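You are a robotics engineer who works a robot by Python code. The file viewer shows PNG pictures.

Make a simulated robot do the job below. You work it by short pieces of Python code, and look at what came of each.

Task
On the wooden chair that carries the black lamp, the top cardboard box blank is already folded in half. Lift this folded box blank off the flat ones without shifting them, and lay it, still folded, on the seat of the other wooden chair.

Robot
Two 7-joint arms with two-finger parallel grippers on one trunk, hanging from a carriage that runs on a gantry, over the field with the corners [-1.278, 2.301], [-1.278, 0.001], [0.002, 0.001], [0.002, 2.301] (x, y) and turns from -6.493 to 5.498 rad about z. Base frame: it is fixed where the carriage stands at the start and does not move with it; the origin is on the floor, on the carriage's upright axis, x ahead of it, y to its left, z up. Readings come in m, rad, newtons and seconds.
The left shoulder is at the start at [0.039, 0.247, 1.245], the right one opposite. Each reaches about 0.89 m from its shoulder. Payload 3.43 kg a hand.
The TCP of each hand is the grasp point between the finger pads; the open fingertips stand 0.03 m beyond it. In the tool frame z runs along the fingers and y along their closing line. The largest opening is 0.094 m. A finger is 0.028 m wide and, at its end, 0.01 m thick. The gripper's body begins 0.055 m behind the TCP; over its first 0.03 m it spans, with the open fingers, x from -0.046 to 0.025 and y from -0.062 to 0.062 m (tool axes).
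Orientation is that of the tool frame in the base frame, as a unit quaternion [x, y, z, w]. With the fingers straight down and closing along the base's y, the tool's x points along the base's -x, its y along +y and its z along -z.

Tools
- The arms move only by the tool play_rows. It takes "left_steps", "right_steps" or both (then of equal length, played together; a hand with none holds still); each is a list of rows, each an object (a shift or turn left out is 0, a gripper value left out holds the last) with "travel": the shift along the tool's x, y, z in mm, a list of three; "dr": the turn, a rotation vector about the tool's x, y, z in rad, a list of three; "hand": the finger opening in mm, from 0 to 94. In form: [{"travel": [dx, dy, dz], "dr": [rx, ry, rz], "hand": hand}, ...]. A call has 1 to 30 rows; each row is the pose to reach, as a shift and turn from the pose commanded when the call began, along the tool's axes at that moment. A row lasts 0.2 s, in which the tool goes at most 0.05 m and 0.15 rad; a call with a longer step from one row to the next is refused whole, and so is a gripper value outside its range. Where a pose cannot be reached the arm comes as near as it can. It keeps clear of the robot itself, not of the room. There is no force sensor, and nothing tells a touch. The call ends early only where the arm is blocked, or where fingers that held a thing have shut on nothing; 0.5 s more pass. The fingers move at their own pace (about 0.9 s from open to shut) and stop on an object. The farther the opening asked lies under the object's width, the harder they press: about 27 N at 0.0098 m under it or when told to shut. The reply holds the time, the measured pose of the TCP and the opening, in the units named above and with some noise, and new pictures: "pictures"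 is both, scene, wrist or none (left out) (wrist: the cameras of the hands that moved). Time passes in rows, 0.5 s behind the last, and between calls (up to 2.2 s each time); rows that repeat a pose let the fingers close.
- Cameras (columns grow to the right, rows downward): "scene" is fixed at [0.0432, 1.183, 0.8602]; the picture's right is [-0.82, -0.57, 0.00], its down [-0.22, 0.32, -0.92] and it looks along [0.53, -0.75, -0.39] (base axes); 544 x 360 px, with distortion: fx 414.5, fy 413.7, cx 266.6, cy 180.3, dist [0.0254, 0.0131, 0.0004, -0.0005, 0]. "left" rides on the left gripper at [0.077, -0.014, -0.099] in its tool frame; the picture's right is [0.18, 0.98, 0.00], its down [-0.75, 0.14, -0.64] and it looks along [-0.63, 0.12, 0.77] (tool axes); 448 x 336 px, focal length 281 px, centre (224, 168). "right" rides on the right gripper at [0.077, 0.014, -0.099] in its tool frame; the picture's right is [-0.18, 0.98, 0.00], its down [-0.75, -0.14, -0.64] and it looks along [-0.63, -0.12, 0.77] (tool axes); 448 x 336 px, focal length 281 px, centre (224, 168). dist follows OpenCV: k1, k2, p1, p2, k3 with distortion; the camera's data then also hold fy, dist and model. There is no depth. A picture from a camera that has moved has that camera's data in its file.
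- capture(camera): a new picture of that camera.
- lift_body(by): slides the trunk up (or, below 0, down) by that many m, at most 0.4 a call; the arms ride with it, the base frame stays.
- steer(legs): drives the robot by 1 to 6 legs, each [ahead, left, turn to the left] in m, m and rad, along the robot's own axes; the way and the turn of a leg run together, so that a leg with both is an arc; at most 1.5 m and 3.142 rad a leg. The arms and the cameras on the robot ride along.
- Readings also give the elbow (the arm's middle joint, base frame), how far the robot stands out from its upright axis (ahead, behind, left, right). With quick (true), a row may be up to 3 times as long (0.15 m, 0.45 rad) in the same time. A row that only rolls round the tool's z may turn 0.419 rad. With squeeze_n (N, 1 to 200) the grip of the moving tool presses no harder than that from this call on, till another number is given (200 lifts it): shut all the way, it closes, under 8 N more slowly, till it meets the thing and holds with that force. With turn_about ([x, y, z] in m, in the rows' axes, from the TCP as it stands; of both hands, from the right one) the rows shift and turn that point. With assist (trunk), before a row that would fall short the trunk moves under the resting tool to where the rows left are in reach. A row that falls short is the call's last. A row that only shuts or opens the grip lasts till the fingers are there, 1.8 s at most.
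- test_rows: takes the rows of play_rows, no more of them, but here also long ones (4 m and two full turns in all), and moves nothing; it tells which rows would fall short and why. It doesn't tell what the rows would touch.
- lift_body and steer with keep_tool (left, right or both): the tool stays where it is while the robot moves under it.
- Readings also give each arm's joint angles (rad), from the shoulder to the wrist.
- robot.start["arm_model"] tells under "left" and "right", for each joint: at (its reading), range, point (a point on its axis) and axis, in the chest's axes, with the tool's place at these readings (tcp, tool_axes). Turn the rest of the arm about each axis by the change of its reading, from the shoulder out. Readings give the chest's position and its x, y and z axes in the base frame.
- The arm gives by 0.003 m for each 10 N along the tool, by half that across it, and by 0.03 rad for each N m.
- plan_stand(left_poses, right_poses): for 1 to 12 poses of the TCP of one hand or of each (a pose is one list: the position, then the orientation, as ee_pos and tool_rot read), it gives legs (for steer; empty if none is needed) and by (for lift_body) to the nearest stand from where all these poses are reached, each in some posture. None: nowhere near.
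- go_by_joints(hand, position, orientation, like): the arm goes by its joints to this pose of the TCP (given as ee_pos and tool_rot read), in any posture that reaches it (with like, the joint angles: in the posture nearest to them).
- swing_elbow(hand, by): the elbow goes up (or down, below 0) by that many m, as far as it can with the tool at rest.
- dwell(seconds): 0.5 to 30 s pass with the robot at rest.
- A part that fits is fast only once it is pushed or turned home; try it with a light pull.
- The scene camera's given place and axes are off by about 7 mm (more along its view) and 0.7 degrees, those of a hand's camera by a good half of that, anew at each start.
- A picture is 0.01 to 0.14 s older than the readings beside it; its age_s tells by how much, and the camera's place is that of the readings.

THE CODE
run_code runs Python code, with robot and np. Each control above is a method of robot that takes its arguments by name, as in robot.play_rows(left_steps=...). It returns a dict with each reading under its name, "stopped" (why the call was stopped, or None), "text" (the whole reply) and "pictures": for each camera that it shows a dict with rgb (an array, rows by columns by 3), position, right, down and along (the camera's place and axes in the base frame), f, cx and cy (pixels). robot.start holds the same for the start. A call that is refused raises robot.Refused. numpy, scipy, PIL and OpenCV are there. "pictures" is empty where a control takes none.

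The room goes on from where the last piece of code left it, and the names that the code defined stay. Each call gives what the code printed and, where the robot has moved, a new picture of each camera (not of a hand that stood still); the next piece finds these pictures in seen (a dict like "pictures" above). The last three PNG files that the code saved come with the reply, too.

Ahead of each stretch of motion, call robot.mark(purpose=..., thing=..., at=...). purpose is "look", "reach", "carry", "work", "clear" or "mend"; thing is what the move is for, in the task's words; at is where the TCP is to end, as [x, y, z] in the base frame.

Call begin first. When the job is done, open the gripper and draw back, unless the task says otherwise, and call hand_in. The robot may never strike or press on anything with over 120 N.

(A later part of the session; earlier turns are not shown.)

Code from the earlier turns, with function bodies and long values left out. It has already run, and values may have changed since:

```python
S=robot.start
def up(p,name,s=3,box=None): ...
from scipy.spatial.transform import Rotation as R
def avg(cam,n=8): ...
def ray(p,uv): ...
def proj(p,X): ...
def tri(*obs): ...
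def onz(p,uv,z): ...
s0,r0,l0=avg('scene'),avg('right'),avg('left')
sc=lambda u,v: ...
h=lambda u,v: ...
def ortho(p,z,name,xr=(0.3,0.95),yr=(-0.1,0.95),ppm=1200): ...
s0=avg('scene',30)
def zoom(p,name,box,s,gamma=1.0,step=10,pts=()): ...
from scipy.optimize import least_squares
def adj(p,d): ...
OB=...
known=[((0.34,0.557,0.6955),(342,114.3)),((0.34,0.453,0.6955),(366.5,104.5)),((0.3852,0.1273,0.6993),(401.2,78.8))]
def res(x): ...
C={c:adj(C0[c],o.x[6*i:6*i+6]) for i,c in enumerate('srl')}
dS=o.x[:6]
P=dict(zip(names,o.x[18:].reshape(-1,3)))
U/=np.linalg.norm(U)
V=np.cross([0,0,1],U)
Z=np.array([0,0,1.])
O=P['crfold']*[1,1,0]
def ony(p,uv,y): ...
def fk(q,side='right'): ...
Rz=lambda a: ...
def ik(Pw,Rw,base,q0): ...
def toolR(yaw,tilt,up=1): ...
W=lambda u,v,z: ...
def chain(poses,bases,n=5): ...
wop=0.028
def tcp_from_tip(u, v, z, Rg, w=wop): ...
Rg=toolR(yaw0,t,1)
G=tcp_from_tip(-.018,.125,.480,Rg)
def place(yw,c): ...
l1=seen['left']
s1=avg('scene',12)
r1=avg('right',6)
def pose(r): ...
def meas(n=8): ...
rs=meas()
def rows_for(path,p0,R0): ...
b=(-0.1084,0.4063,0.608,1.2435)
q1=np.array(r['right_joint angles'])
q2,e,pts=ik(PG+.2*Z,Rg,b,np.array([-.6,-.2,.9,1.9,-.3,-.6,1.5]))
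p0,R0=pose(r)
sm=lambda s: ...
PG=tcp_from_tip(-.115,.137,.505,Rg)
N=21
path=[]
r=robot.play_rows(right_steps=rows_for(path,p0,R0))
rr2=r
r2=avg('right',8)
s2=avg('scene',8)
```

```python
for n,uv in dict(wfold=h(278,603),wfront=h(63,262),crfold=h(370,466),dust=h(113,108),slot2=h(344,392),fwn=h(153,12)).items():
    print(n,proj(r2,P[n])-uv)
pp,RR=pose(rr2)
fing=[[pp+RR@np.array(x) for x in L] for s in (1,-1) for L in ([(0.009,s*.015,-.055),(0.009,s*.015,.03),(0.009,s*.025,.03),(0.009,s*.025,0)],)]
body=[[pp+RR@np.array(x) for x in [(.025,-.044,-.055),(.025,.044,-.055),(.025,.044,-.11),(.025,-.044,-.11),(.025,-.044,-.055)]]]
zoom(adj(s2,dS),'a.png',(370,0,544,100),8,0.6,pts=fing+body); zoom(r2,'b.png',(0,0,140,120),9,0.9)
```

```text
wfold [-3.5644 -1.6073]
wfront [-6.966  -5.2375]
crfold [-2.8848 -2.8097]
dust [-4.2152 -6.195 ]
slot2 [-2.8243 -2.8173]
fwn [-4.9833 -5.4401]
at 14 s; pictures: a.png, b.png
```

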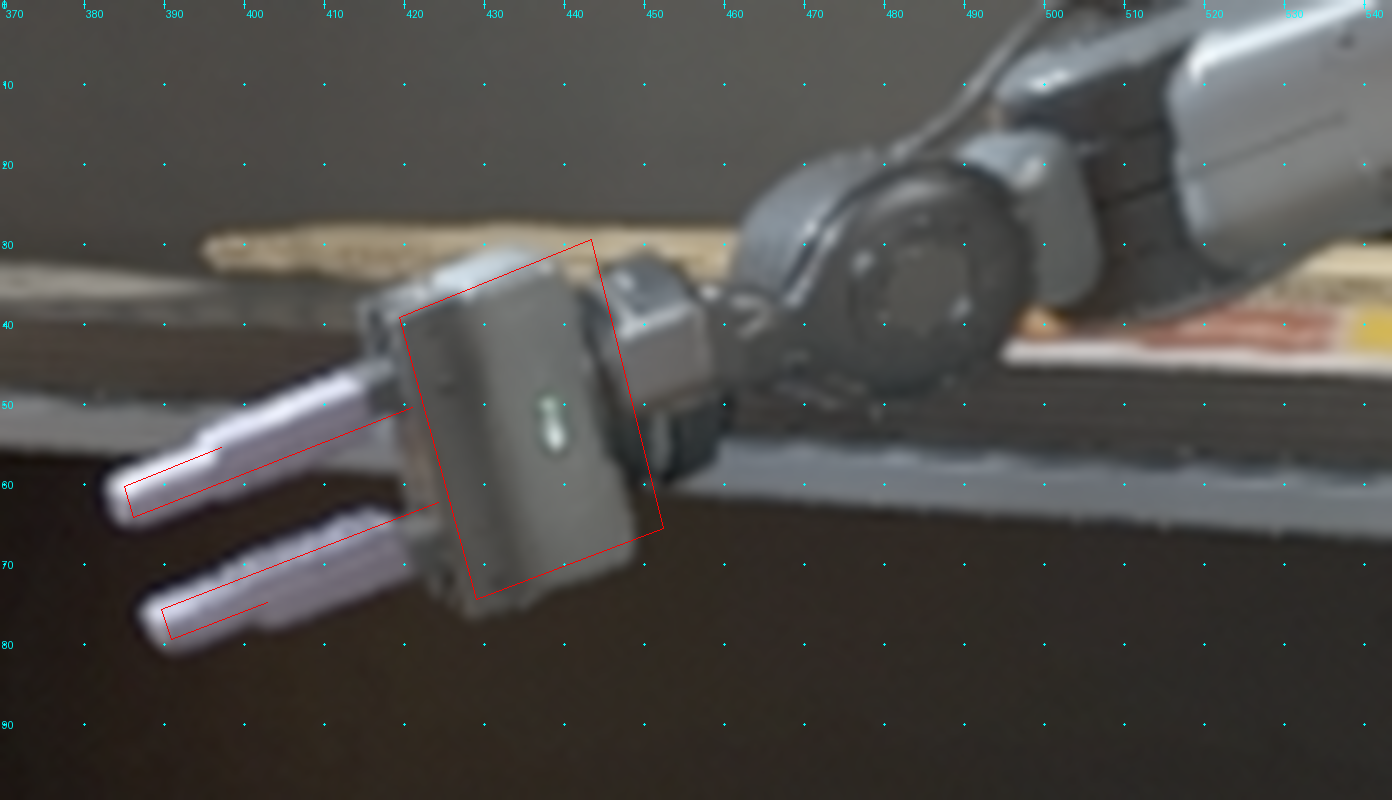

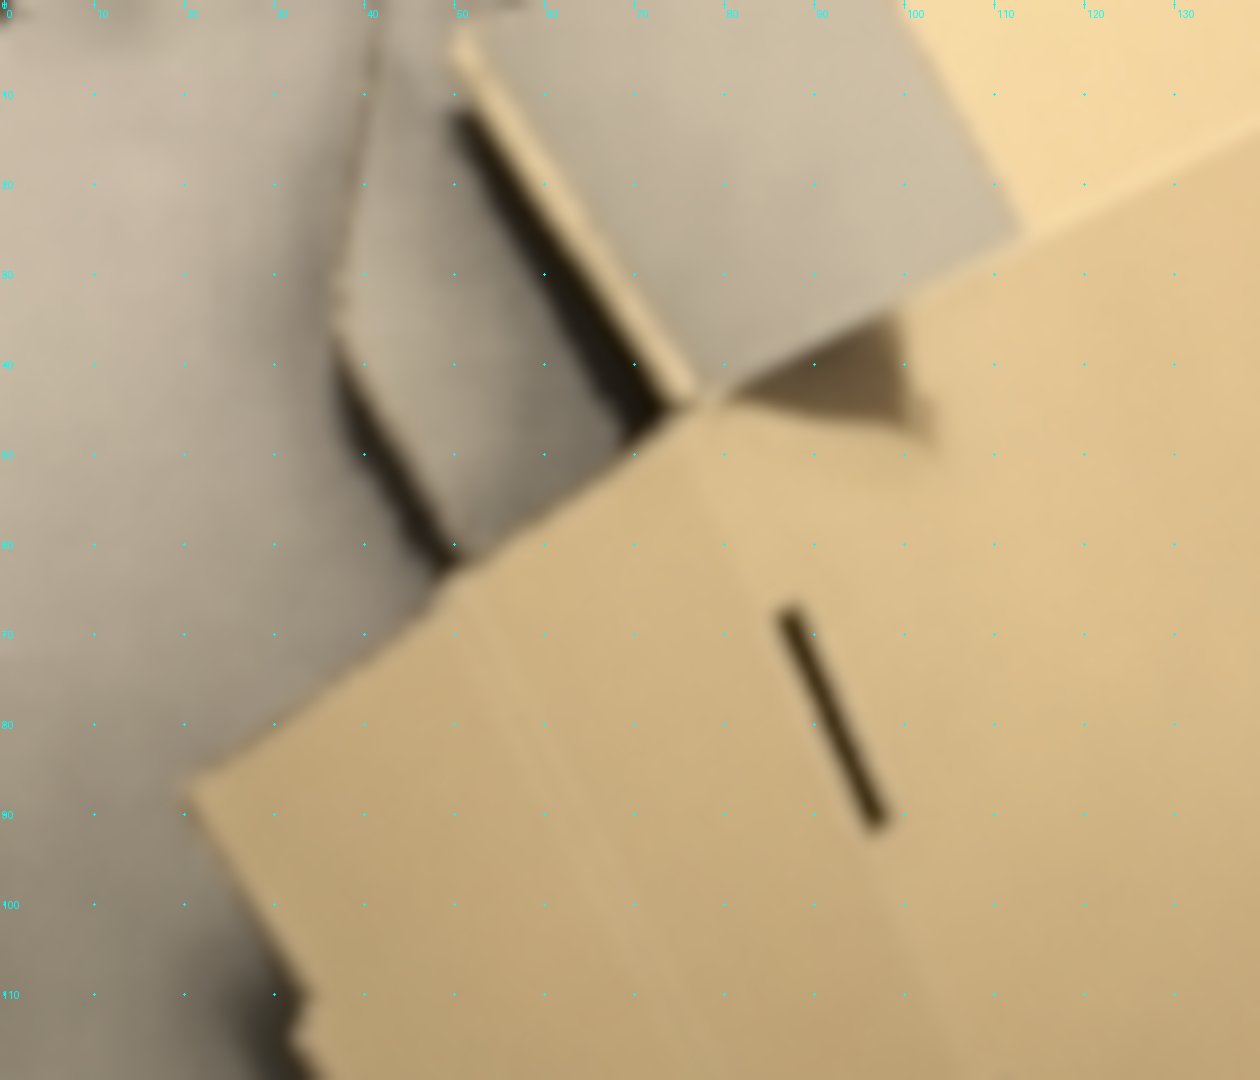

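```python
robot.mark(purpose="reach",thing="folded cardboard box blank",at=[float(x) for x in G])
r=robot.lift_body(by=-0.195); print(r['text'])
rr3=r; r3=avg('right',8); s3=avg('scene',12)
pp,RR=pose(r)
def fingers(r):
    pp,RR=pose(r); w=r['right_gripper_width']/2
    return [[pp+RR@np.array(x) for x in [(0.009,s*w,-.055),(0.009,s*w,.03),(0.009,s*(w+.01),.03),(0.009,s*(w+.01),0)]] for s in (1,-1)]
zoom(r3,'a.png',(0,0,448,336),3,0.9,step=20); zoom(adj(s3,dS),'b.png',(320,100,460,190),10,0.7,pts=fingers(r))
```

```text
t: 17.0
left_ee_pos: [-0.1119, 1.0106, 0.5314]
left_tool_rot: [-0.299, 0.954, 0.0, 0.0]
left_gripper_width: 0.0941
left_joint angles: [0.012, -0.012, 0.738, 1.688, -0.141, -1.688, -0.597]
left_elbow: [-0.203, 0.6604, 0.7112]
right_ee_pos: [0.3956, 0.1261, 0.5354]
right_tool_rot: [0.419, 0.723, 0.475, 0.276]
right_gripper_width: 0.0301
right_joint angles: [-0.452, -0.07, 1.077, 1.604, -0.998, 0.031, 1.566]
right_elbow: [-0.0475, 0.1476, 0.7361]
trunk travel left (down, up): [-0.283, 0.498]
robot x, y, heading: [-0.1091, 0.4043, 0.611]
stands out: [0.396, 0.175, 0.56, 0.561]
chest position: [-0.1098, 0.4068, 1.0494]
chest axes: [[0.8211, 0.5708, 0.0], [-0.5708, 0.8211, 0.0], [0.0, 0.0, 1.0]]
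at 17 s; pictures: scene, right, left, a.png, b.png
```

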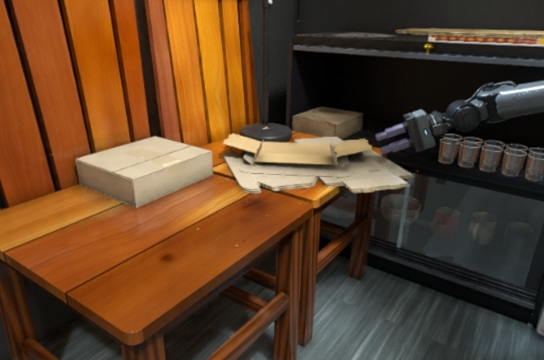

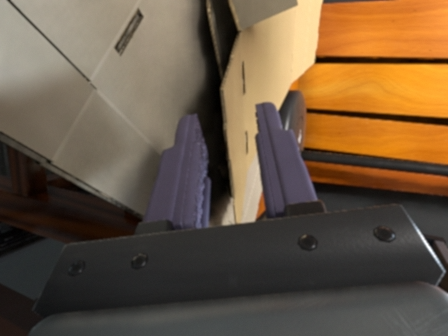

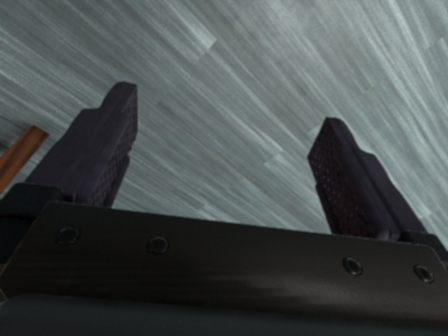

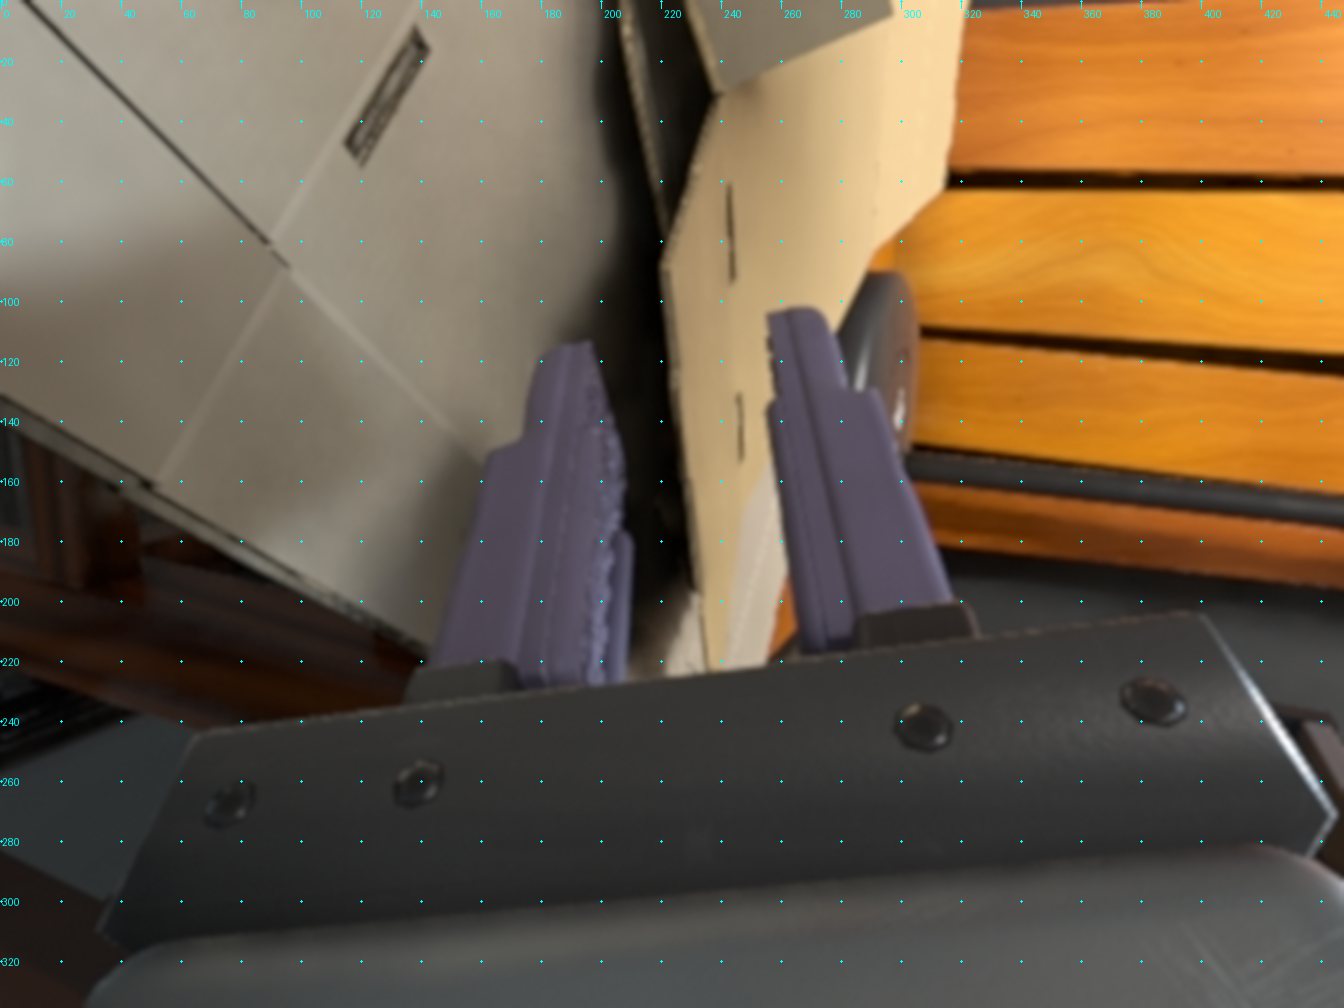

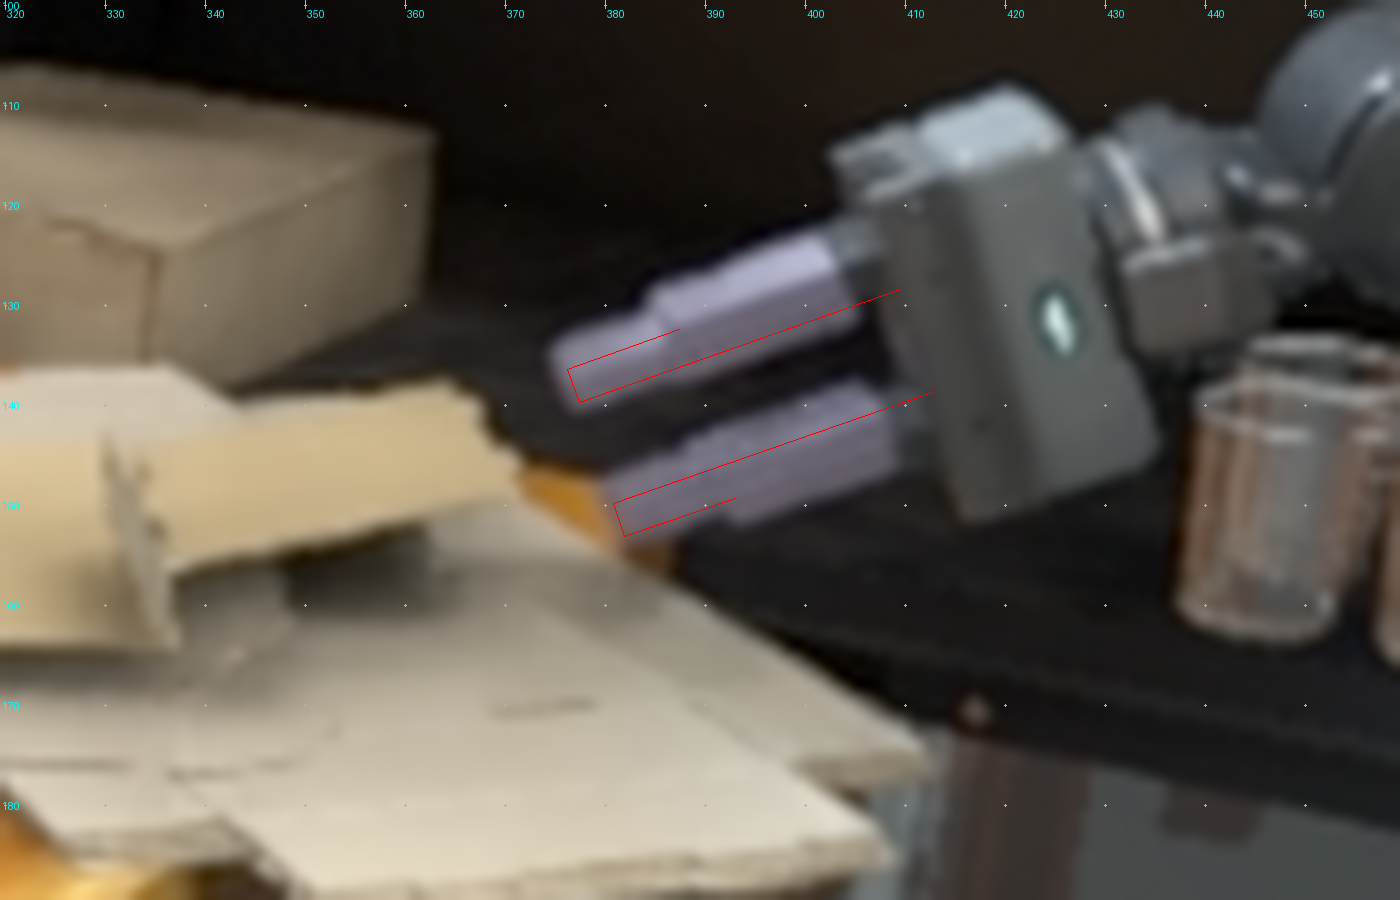

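```python
def adjc(p,d):
    B=np.c_[p['right'],p['down'],p['along']]
    return adj(p,np.r_[B@d[:3],B@d[3:]])
OB2={k:dict(v) for k,v in OB.items()}
def add(n,**k): OB2.setdefault(n,{}).update({a:tuple(b) for a,b in k.items()})
add('wfront',a=(20,87),b=(221.5,87)); add('wfold',a=h(278,603)); add('crfold',a=h(370,466)); add('dust',a=(36.7,36)); add('fwn',a=(49.7,3.5))
add('crfront',a=(75,46),b=(236.5,32),s=(336.5,156.5)); add('s1a',a=(87,67),b=(242.7,60.5)); add('s1b',a=(97.3,91.7),b=(244,93.5),r=(307,125.2))
add('s2a',a=h(334,365),b=(246,131),r=(281,139.8)); add('s2b',a=h(355,419),b=(246.7,153),r=(264.5,149.2))
add('slot',b=(128.5,31.5)); add('tabback',a=(113.5,25.7),b=(297,4.5),s=(329.8,141.8)); add('junc',b=(96,88.5),r=h(905,3)); add('fl4',a=h(338,698),r=(176,153))
add('fl2',a=h(428,648)); add('farw',a=h(665,198),b=(314.5,62),s=(232.5,132.5))
C0=dict(s=s0,r=r0,l=l0,a=r2,b=r3)
names=list(OB2)
X0=np.array([tri(*[(C0[c],np.array(uv)) for c,uv in OB2[n].items()])[0] for n in names])
p3,R3=pose(rr3); p2,R2=pose(rr2)
def cams(x):
    return dict(s=adj(s0,x[:6]),l=adjc(l0,x[6:12]),r=adj(adjc(r0,x[12:18]),x[18:24]),a=adj(adjc(r2,x[12:18]),x[24:30]),b=adjc(r3,x[12:18]))
sig=np.array([.005]*3+[.009]*3+([.003]*3+[.006]*3)*2+[.002]*3+[.004]*3+[.0007]*3+[.0015]*3)
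def res(x):
    C=cams(x); xt=x[30]
    r=[x[:30]/sig,[(xt-.011)/.002]]
    for n,X in zip(names,x[31:].reshape(-1,3)):
        for c,uv in OB2[n].items(): r.append((proj(C[c],X)-uv)/(0.6 if c=='s' else 1.0))
    for X,uv in known: r.append((proj(C['s'],X)-uv)/1.5)
    for y,uv in [(-.015,(196.3,113.3)),(.015,(255.2,104.2)),(-.047,(139.5,123.5)),(.047,(317.5,93.5))]:
        r.append((proj(C['b'],p3+R3@[xt,y,.03])-uv)/1.5)
    for X,uv in [(p3+R3@[xt,.015,.03],(376.5,140.5)),(p3+R3@[xt,-.024,.03],(381,154)),(p2+R2@[0,.02,.03],(383.6,62.3)),(p2+R2@[0,-.02,.03],(388,78))]:
        r.append((proj(C['s'],X)-uv)/.8)
    return np.concatenate(r)
o=least_squares(res,np.r_[np.zeros(30),.011,X0.ravel()],loss='soft_l1',x_scale=0.01)
print(o.x[:30].reshape(5,6),o.x[30],o.cost)
C=cams(o.x); dS=o.x[:6]; dM=o.x[12:18]; P=dict(zip(names,o.x[31:].reshape(-1,3)))
uvz=lambda X:np.array([(X-O)@U,(X-O)@V,X[2]])
for n in names: print(n,uvz(P[n]),{c:tuple(np.round(proj(C[c],P[n])-uv,1).tolist()) for c,uv in OB2[n].items()})
print(o.fun[-22:].round(1))
# dust flap's outer edge: planes from two views
def plane(p,a,b):
    o_,d1=ray(p,a);_,d2=ray(p,b);n=np.cross(d1,d2);return n,n@o_
n1,c1=plane(C['a'],(37,37),(51,61.5))
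for uv in [(208.5,15),(213,40),(220,72)]:
    o_,d_=ray(C['b'],uv); print('flap edge',uvz(o_+d_*(c1-n1@o_)/(n1@d_)))
zoom(r3,'a.png',(170,0,290,130),9,0.55)
```

```text
[[ 0.0022  0.0043 -0.0005 -0.0111  0.0057  0.0087]
 [-0.0022  0.0014  0.0002 -0.0028 -0.0033  0.0001]
 [-0.0016 -0.002  -0.0043 -0.0031 -0.001   0.0003]
 [ 0.0004 -0.      0.0006 -0.0007 -0.0004  0.0018]
 [-0.0005 -0.0001 -0.0003 -0.0001  0.0008 -0.0003]] 0.010293297312208087 15.949598499347264
wfold [-0.0914 -0.0003  0.5008] {'s': (-0.3, -0.1), 'r': (0.4, -0.3), 'a': (-0.0, 0.6)}
wfront [-0.0907  0.1485  0.5137] {'s': (-0.3, -0.2), 'r': (0.6, 0.2), 'a': (-0.4, -0.2), 'b': (-0.0, 0.5)}
crfold [-0.002  -0.0023  0.476 ] {'s': (0.5, 0.4), 'r': (0.0, 0.5), 'a': (0.2, -0.2)}
fwn [0.0015 0.1936 0.4814] {'s': (0.3, -0.0), 'r': (0.2, 0.1), 'l': (0.3, -0.0), 'a': (0.0, 0.3)}
fwf [0.2198 0.1934 0.4809] {'s': (-0.1, -0.2), 'r': (-0.1, -0.3)}
tabtop [0.0229 0.2025 0.5241] {'r': (0.2, 0.8), 'l': (0.0, -1.0)}
ear [-0.0376  0.2073  0.4661] {'s': (-0.6, -0.1), 'r': (0.0, -0.2), 'l': (-0.2, -0.3)}
lidc [0.0004 0.2019 0.4679] {'r': (-0.1, -0.4), 'l': (-0.0, 0.4)}
flapc [0.0019 0.2443 0.4668] {'s': (-0.1, 0.3), 'r': (0.2, -0.2), 'l': (-0.5, 0.4)}
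dust [-0.0315  0.1731  0.4845] {'s': (0.4, 0.3), 'r': (-0.3, -0.0), 'a': (0.5, -0.4)}
fl1 [ 0.1214 -0.0645  0.4682] {'s': (-0.2, -0.3), 'r': (-0.2, -0.7)}
fl2 [-0.0198 -0.1224  0.467 ] {'s': (0.2, 0.1), 'r': (-0.0, 0.9), 'a': (-0.4, -0.2)}
notch [0.0515 0.246  0.466 ] {'s': (0.2, 0.2), 'r': (0.1, 0.4)}
fl3 [-0.028   0.3215  0.4686] {'s': (0.4, 0.1), 'l': (0.1, 0.5)}
sp1 [0.0924 0.3922 0.4594] {'s': (-0.1, -0.1), 'l': (-0.0, -0.2)}
sp2 [0.1604 0.4588 0.4593] {'s': (0.1, 0.1), 'l': (0.0, 0.2)}
sp3 [0.2893 0.5312 0.4596] {'s': (0.0, 0.0), 'l': (0.0, 0.1)}
slot [-0.0975  0.1844  0.4676] {'s': (-0.4, -0.6), 'r': (-0.4, -0.1), 'b': (-0.2, -0.1)}
slot2 [-0.0001  0.0395  0.4813] {'s': (-0.1, -0.1), 'r': (-0.1, -0.2)}
crfront [-0.0006  0.1518  0.4888] {'a': (-0.4, 0.0), 'b': (0.4, 0.1), 's': (-0.2, 0.2)}
s1a [0.001  0.1277 0.4896] {'a': (-0.0, -0.2), 'b': (0.0, 0.1)}
s1b [0.0005 0.0967 0.4863] {'a': (0.0, 0.0), 'b': (-0.0, 0.0), 'r': (0.0, -0.0)}
s2a [0.001  0.0534 0.482 ] {'a': (-0.3, 0.1), 'b': (0.0, -0.1), 'r': (0.1, 0.3)}
s2b [0.0007 0.0236 0.4785] {'a': (0.2, 0.2), 'b': (-0.0, -0.1), 'r': (-0.0, -0.2)}
tabback [0.0213 0.1623 0.533 ] {'a': (-0.5, 0.4), 'b': (0.4, -0.1), 's': (-0.3, 0.1)}
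junc [-0.1367  0.1706  0.4713] {'b': (0.1, -0.3), 'r': (-1.0, -0.1)}
fl4 [-0.0766 -0.0967  0.4633] {'a': (-0.1, 0.1), 'r': (0.2, 0.2)}
farw [ 0.3104 -0.0009  0.4999] {'a': (0.2, -0.1), 'b': (0.5, 0.2), 's': (0.0, 0.5)}
[-0.9  0.4 -0.6 -0.1 -0.1 -0.3  0.7  0.1 -1.1 -0.2  0.6 -0.4 -0.6 -0.1
  0.2 -0.2  0.  -0.9  1.   0.1  1.3 -0.5]
flap edge [-0.0313  0.1734  0.4827]
flap edge [-0.0312  0.1564  0.4822]
flap edge [-0.0321  0.1322  0.4832]
at 17 s; pictures: a.png
```

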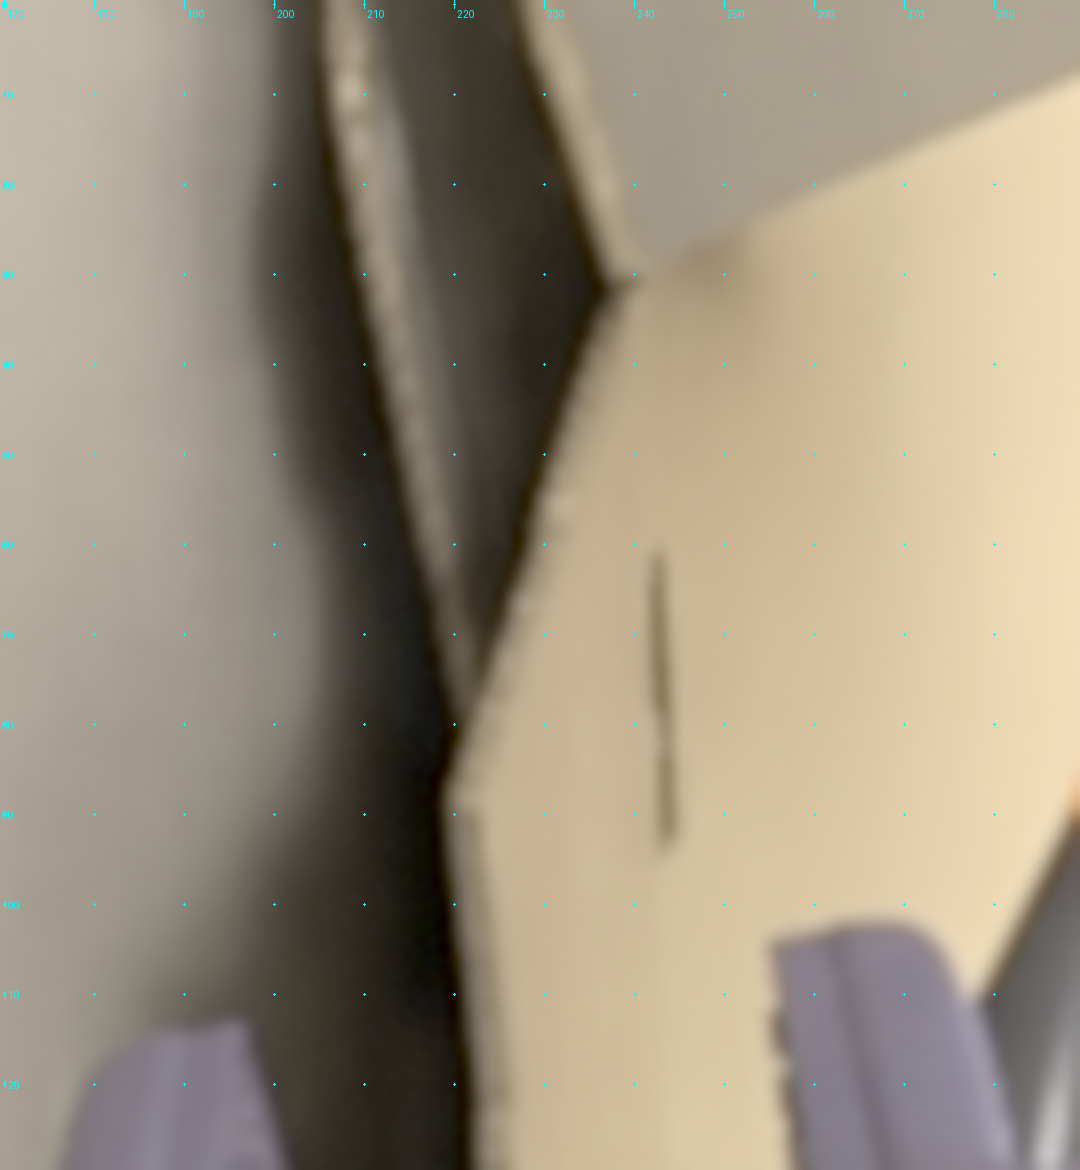

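```python
wop=0.0301
def tip(r):
    pp,RR=pose(r); return uvz(pp+RR@[0,-r['right_gripper_width']/2,.03])
p0,R0=pose(r); t0=tip(r); print(t0)
B=np.c_[U,V,Z]
t1=np.array([-.039,.124,.4788])
path=[(p0+B@((t1-t0)*s)-Z*0.003*np.sin(np.pi*s**.7),R0,None) for s in sm(np.linspace(0,1,9)[1:])]
G=p0+B@(np.array([-.020,.124,.478])-t0)
robot.mark(purpose="reach",thing="folded cardboard box blank",at=[float(x) for x in G])
r=robot.play_rows(right_steps=rows_for(path,p0,R0)); print(r['stopped'],tip(r),r['right_ee_pos'],r['right_elbow'])
rr4=r; r4=adjc(avg('right',8),dM); s4=adj(avg('scene',12),dS)
mod=[[W(-.0315,.173,.483),W(-.0315,.075,.483)],[P['wfront'],P['wfold']],[P['crfront']],[P['s1a']],[P['s1b']],[P['s2a']],[P['s2b']]]
zoom(r4,'a.png',(100,0,340,240),5,0.55,step=20,pts=mod+fingers(r)); zoom(s4,'b.png',(310,100,450,190),10,0.7)
```

```text
[-0.1153  0.1356  0.5097]
None [-0.0393  0.1229  0.4776] [0.4677, 0.1531, 0.5032] [0.0208, 0.1497, 0.7178]
at 19 s; pictures: scene, right, a.png, b.png
```

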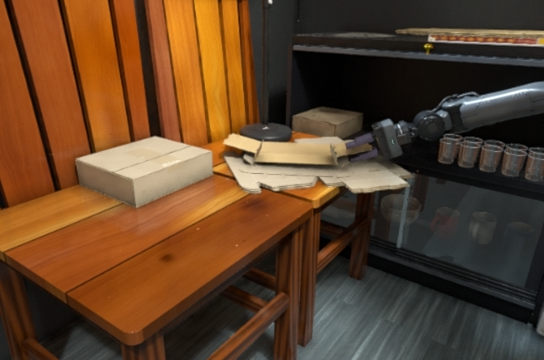

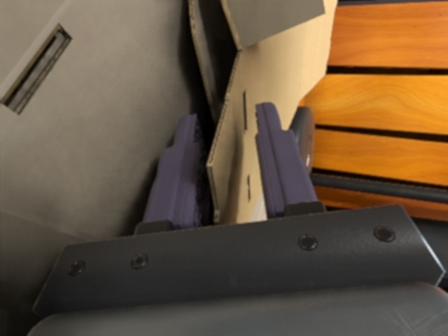

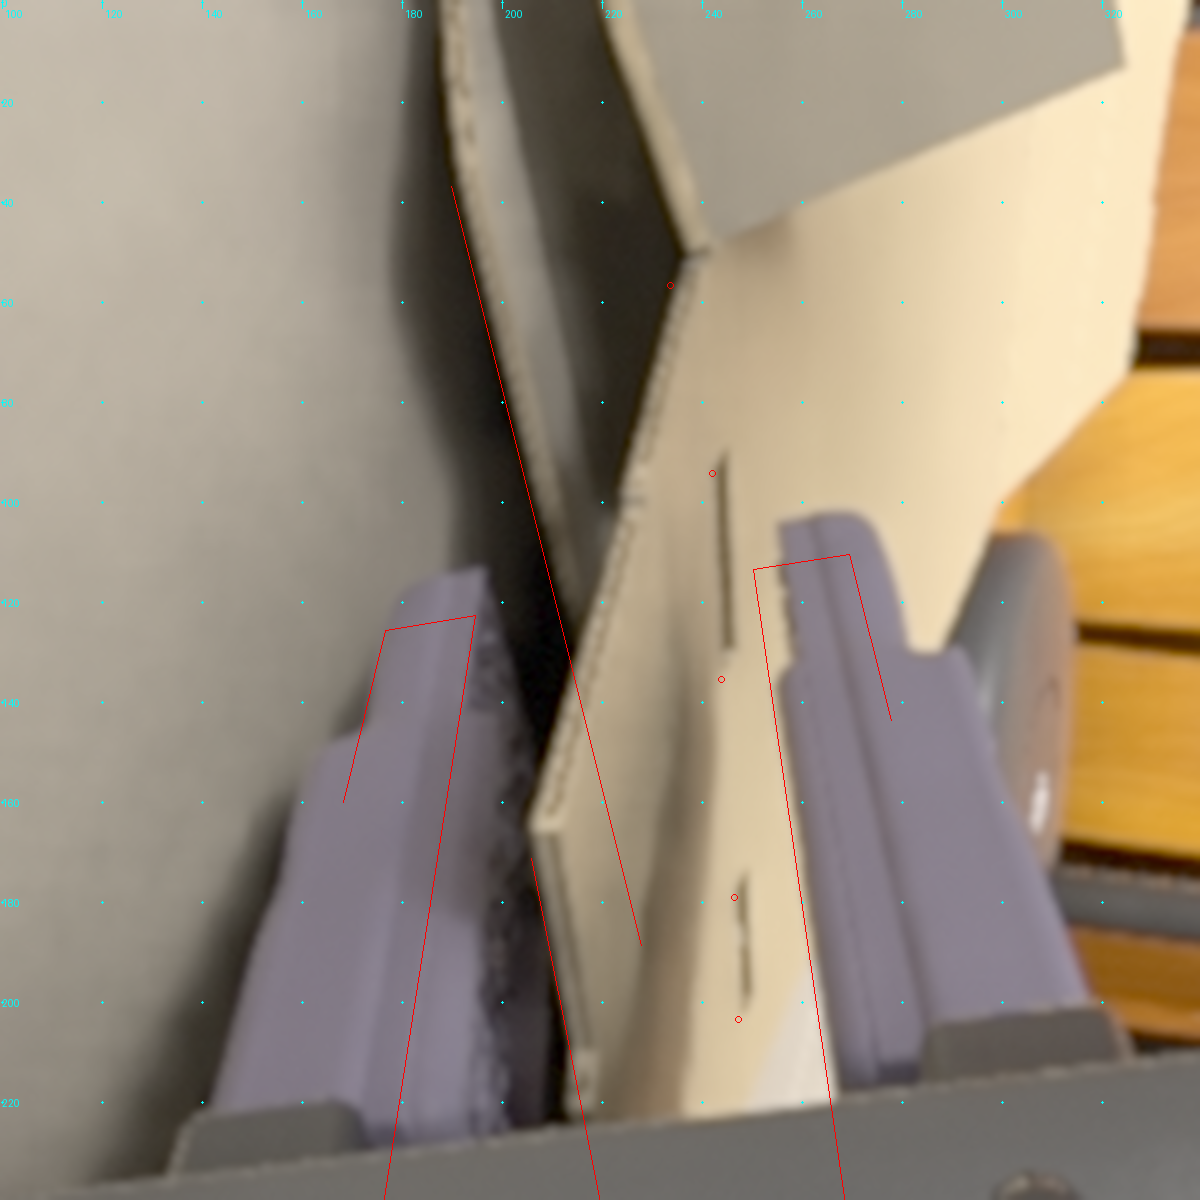

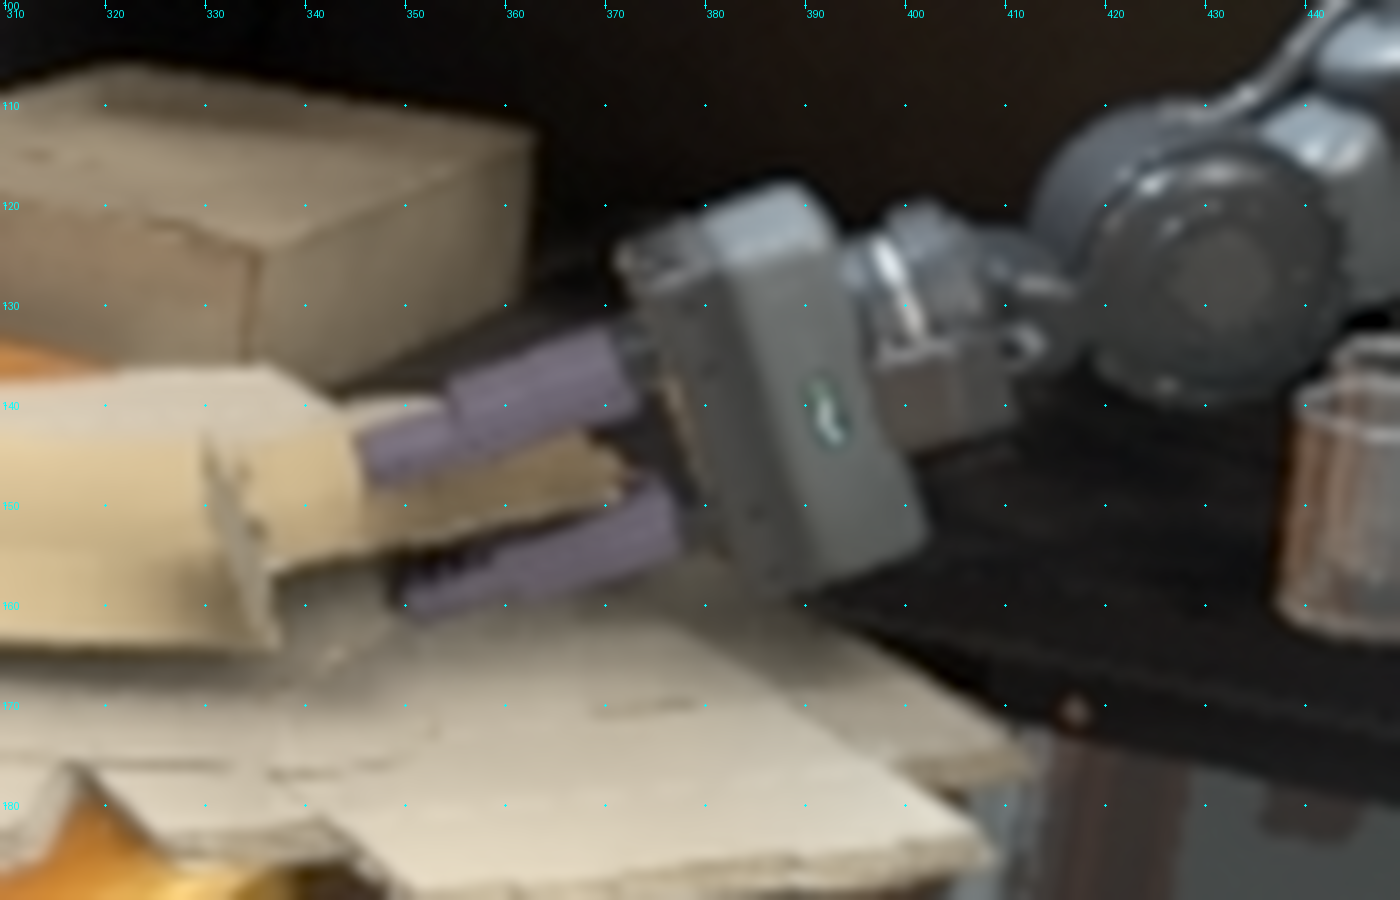

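```python
r4n=avg('right',4)
def camrel(p,r):
    pp,RR=pose(r); return RR.T@(p['position']-pp),RR.T@p['along'],RR.T@p['right']
print(camrel(r4n,rr4)); print(camrel(r3,rr3)); print(camrel(r2,rr2)); print(camrel(r0,S))
print([robot.capture(camera='right')['pictures']['right']['position'] for i in range(4)])
print(dM, proj(adjc(r3,dM),p3+R3@[.0103,-.015,.03]))
# locate the camera from the blank's own points
ob=dict(wfront=(208.5,164.5),crfront=(236.5,50.5),s1a=(244.3,89.5),s1b=(245.7,130),s2a=(248,174),s2b=(249,200),tabback=(324.7,12.3),farw=(326.5,73.5),slot=(36,68))
def f(d):
    c=adjc(r4,d); return np.r_[d/np.array([.002]*3+[.004]*3),np.concatenate([proj(c,P[n])-uv for n,uv in ob.items()])]
oo=least_squares(f,np.zeros(6),x_scale=.01); print(oo.x,oo.fun.round(1)); c4=adjc(r4,oo.x)
Bc=lambda p:np.c_[p['right'],p['down'],p['along']]
cb=C['b']
def tool_from_cam(c):
    M=Bc(c)@np.linalg.inv(Bc(cb)); return c['position']+M@(p3-cb['position']),M@R3
pp,RR=tool_from_cam(c4); print('tip',uvz(pp+RR@[0,-.015,.03]))
for uv in [(191,37),(199,70),(210,113)]:
    o_,d_=ray(c4,uv); print('flap underside',uvz(o_+d_*(c1-n1@o_)/(n1@d_)))
```

```text
(array([ 0.0785,  0.0157, -0.0992]), array([-0.6301, -0.117 ,  0.7676]), array([-0.1824,  0.9832, -0.    ]))
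(array([ 0.0758,  0.0134, -0.1008]), array([-0.631 , -0.1176,  0.7668]), array([-0.1828,  0.9831,  0.0003]))
(array([ 0.0764,  0.0129, -0.1003]), array([-0.6303, -0.1167,  0.7674]), array([-0.1824,  0.9832, -0.0002]))
(array([ 0.0764,  0.0146, -0.0993]), array([-0.6315, -0.1185,  0.7662]), array([-0.1847,  0.9828, -0.0003]))
[array([0.3548, 0.179 , 0.5564]), array([0.3548, 0.179 , 0.5564]), array([0.3548, 0.179 , 0.5564]), array([0.3548, 0.179 , 0.5564])]
[-0.0016 -0.002  -0.0043 -0.0031 -0.001   0.0003] [197.3942 113.365 ]
[-0.0008  0.0021 -0.0001 -0.0048 -0.0023 -0.0014] [-0.4  1.  -0.  -1.2 -0.6 -0.4  0.4 -0.9 -0.5  0.9 -0.1  0.   0.   1.1
  0.1  1.1 -0.3 -0.4  0.3 -0.5 -0.3 -0.3 -0.2  0.1]
tip [-0.0389  0.1239  0.4784]
flap underside [-0.0298  0.1699  0.4803]
flap underside [-0.03    0.154   0.4804]
flap underside [-0.0307  0.1296  0.481 ]
at 19 s; pictures: none, as the robot has not moved
```

```python
p0,R0=pose(r)
d=U*0.019-Z*0.0003
path=[(p0+d*s,R0,None) for s in sm(np.linspace(0,1,5)[1:])]+[(p0+d,R0,0.0)]
robot.mark(purpose="reach",thing="folded cardboard box blank",at=[float(x) for x in p0+d])
r=robot.play_rows(right_steps=rows_for(path,p0,R0),squeeze_n=15); print(r['text'])
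rr5=r; r5=adjc(avg('right',6),dM); s5=adj(avg('scene',8),dS)
zoom(r5,'a.png',(100,0,340,240),5,0.6,step=20); zoom(s5,'b.png',(210,100,420,200),7,0.7)
```

```text
t: 22.2
left_ee_pos: [-0.1121, 1.0106, 0.5309]
left_tool_rot: [-0.299, 0.954, 0.0, 0.0]
left_gripper_width: 0.0941
left_joint angles: [0.012, -0.012, 0.738, 1.686, -0.141, -1.688, -0.597]
left_elbow: [-0.2048, 0.662, 0.7102]
right_ee_pos: [0.4838, 0.1635, 0.504]
right_tool_rot: [0.419, 0.722, 0.477, 0.275]
right_gripper_width: 0.0061
right_joint angles: [-0.258, 0.054, 0.963, 1.37, -0.88, -0.024, 1.492]
right_elbow: [0.0313, 0.1519, 0.7222]
right joints allow a turn about the tool's z of: [2.094, -5.76]
trunk travel left (down, up): [-0.283, 0.498]
robot x, y, heading: [-0.1091, 0.4043, 0.611]
stands out: [0.396, 0.109, 0.56, 0.58]
chest position: [-0.1099, 0.4068, 1.0493]
chest axes: [[0.8211, 0.5708, 0.0], [-0.5708, 0.8211, 0.0], [0.0, 0.0, 1.0]]
at 22 s; pictures: scene, right, a.png, b.png
```

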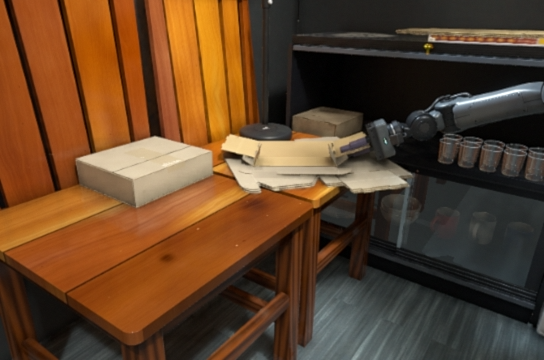

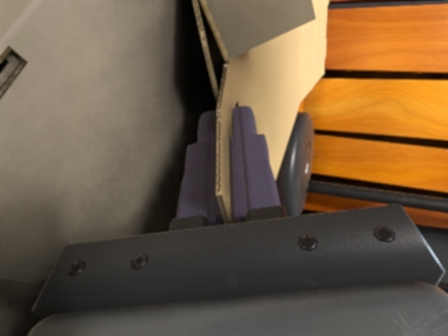

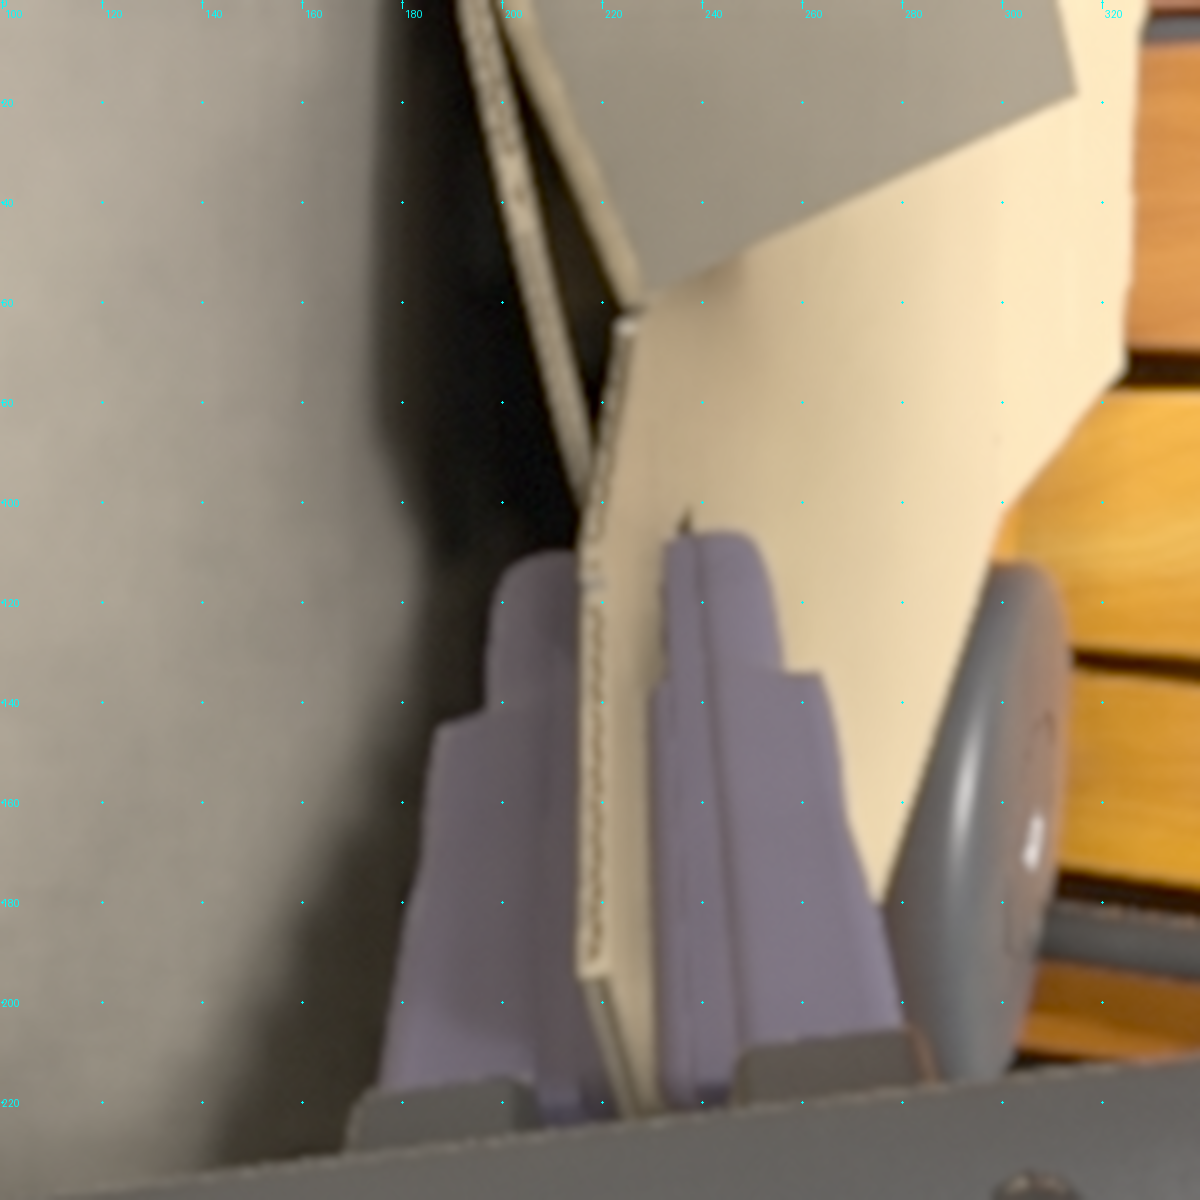

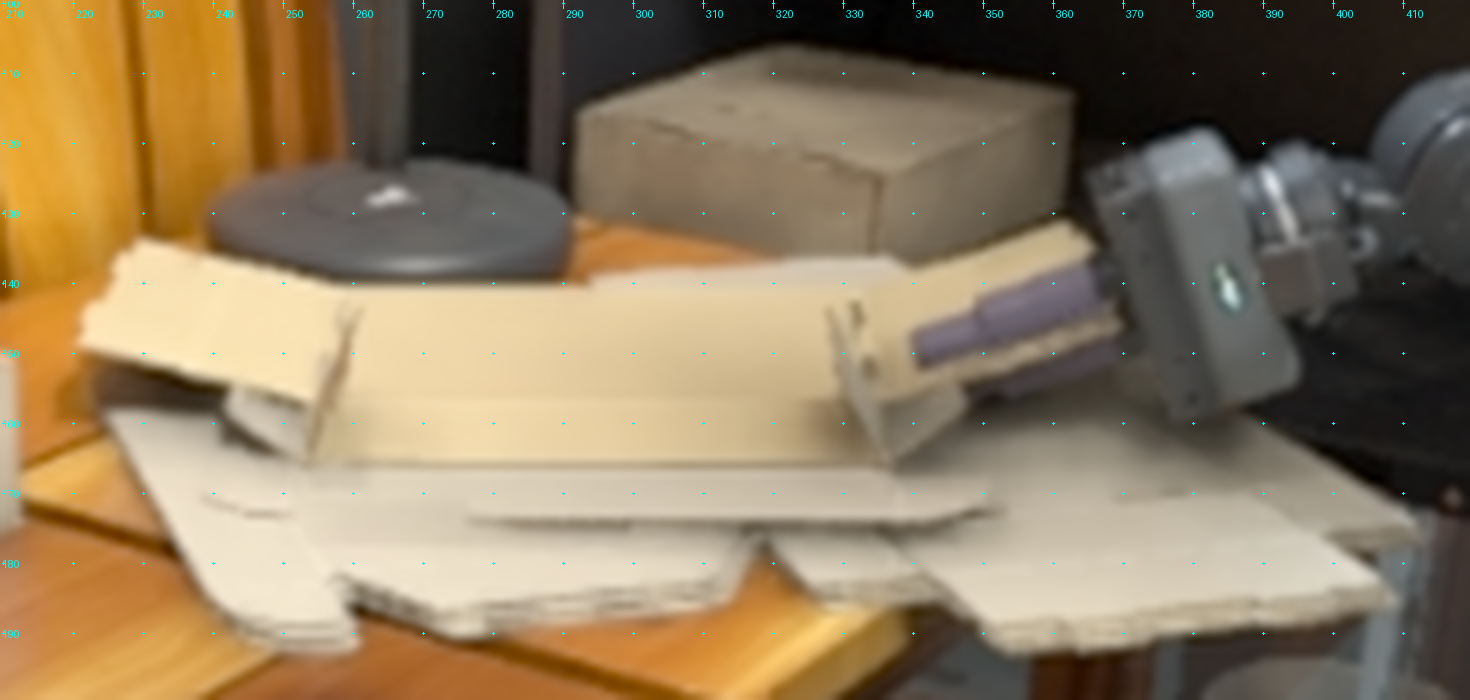

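```python
p0,R0=pose(r); pG,RG=p0.copy(),R0.copy()
d=Z*0.08
path=[(p0+d*s,R0,None) for s in sm(np.linspace(0,1,9)[1:])]
robot.mark(purpose="carry",thing="folded cardboard box blank",at=[float(x) for x in p0+d])
r=robot.play_rows(right_steps=rows_for(path,p0,R0)); print(r['stopped'],r['right_ee_pos'],r['right_gripper_width'])
rr6=r; r6=adjc(avg('right',6),dM); s6=adj(avg('scene',8),dS)
zoom(r6,'a.png',(100,0,340,240),5,0.6,step=20); zoom(s6,'b.png',(210,80,420,200),7,0.7)
```

```text
None [0.4829, 0.1632, 0.5847] 0.0061
at 24 s; pictures: scene, right, a.png, b.png
```

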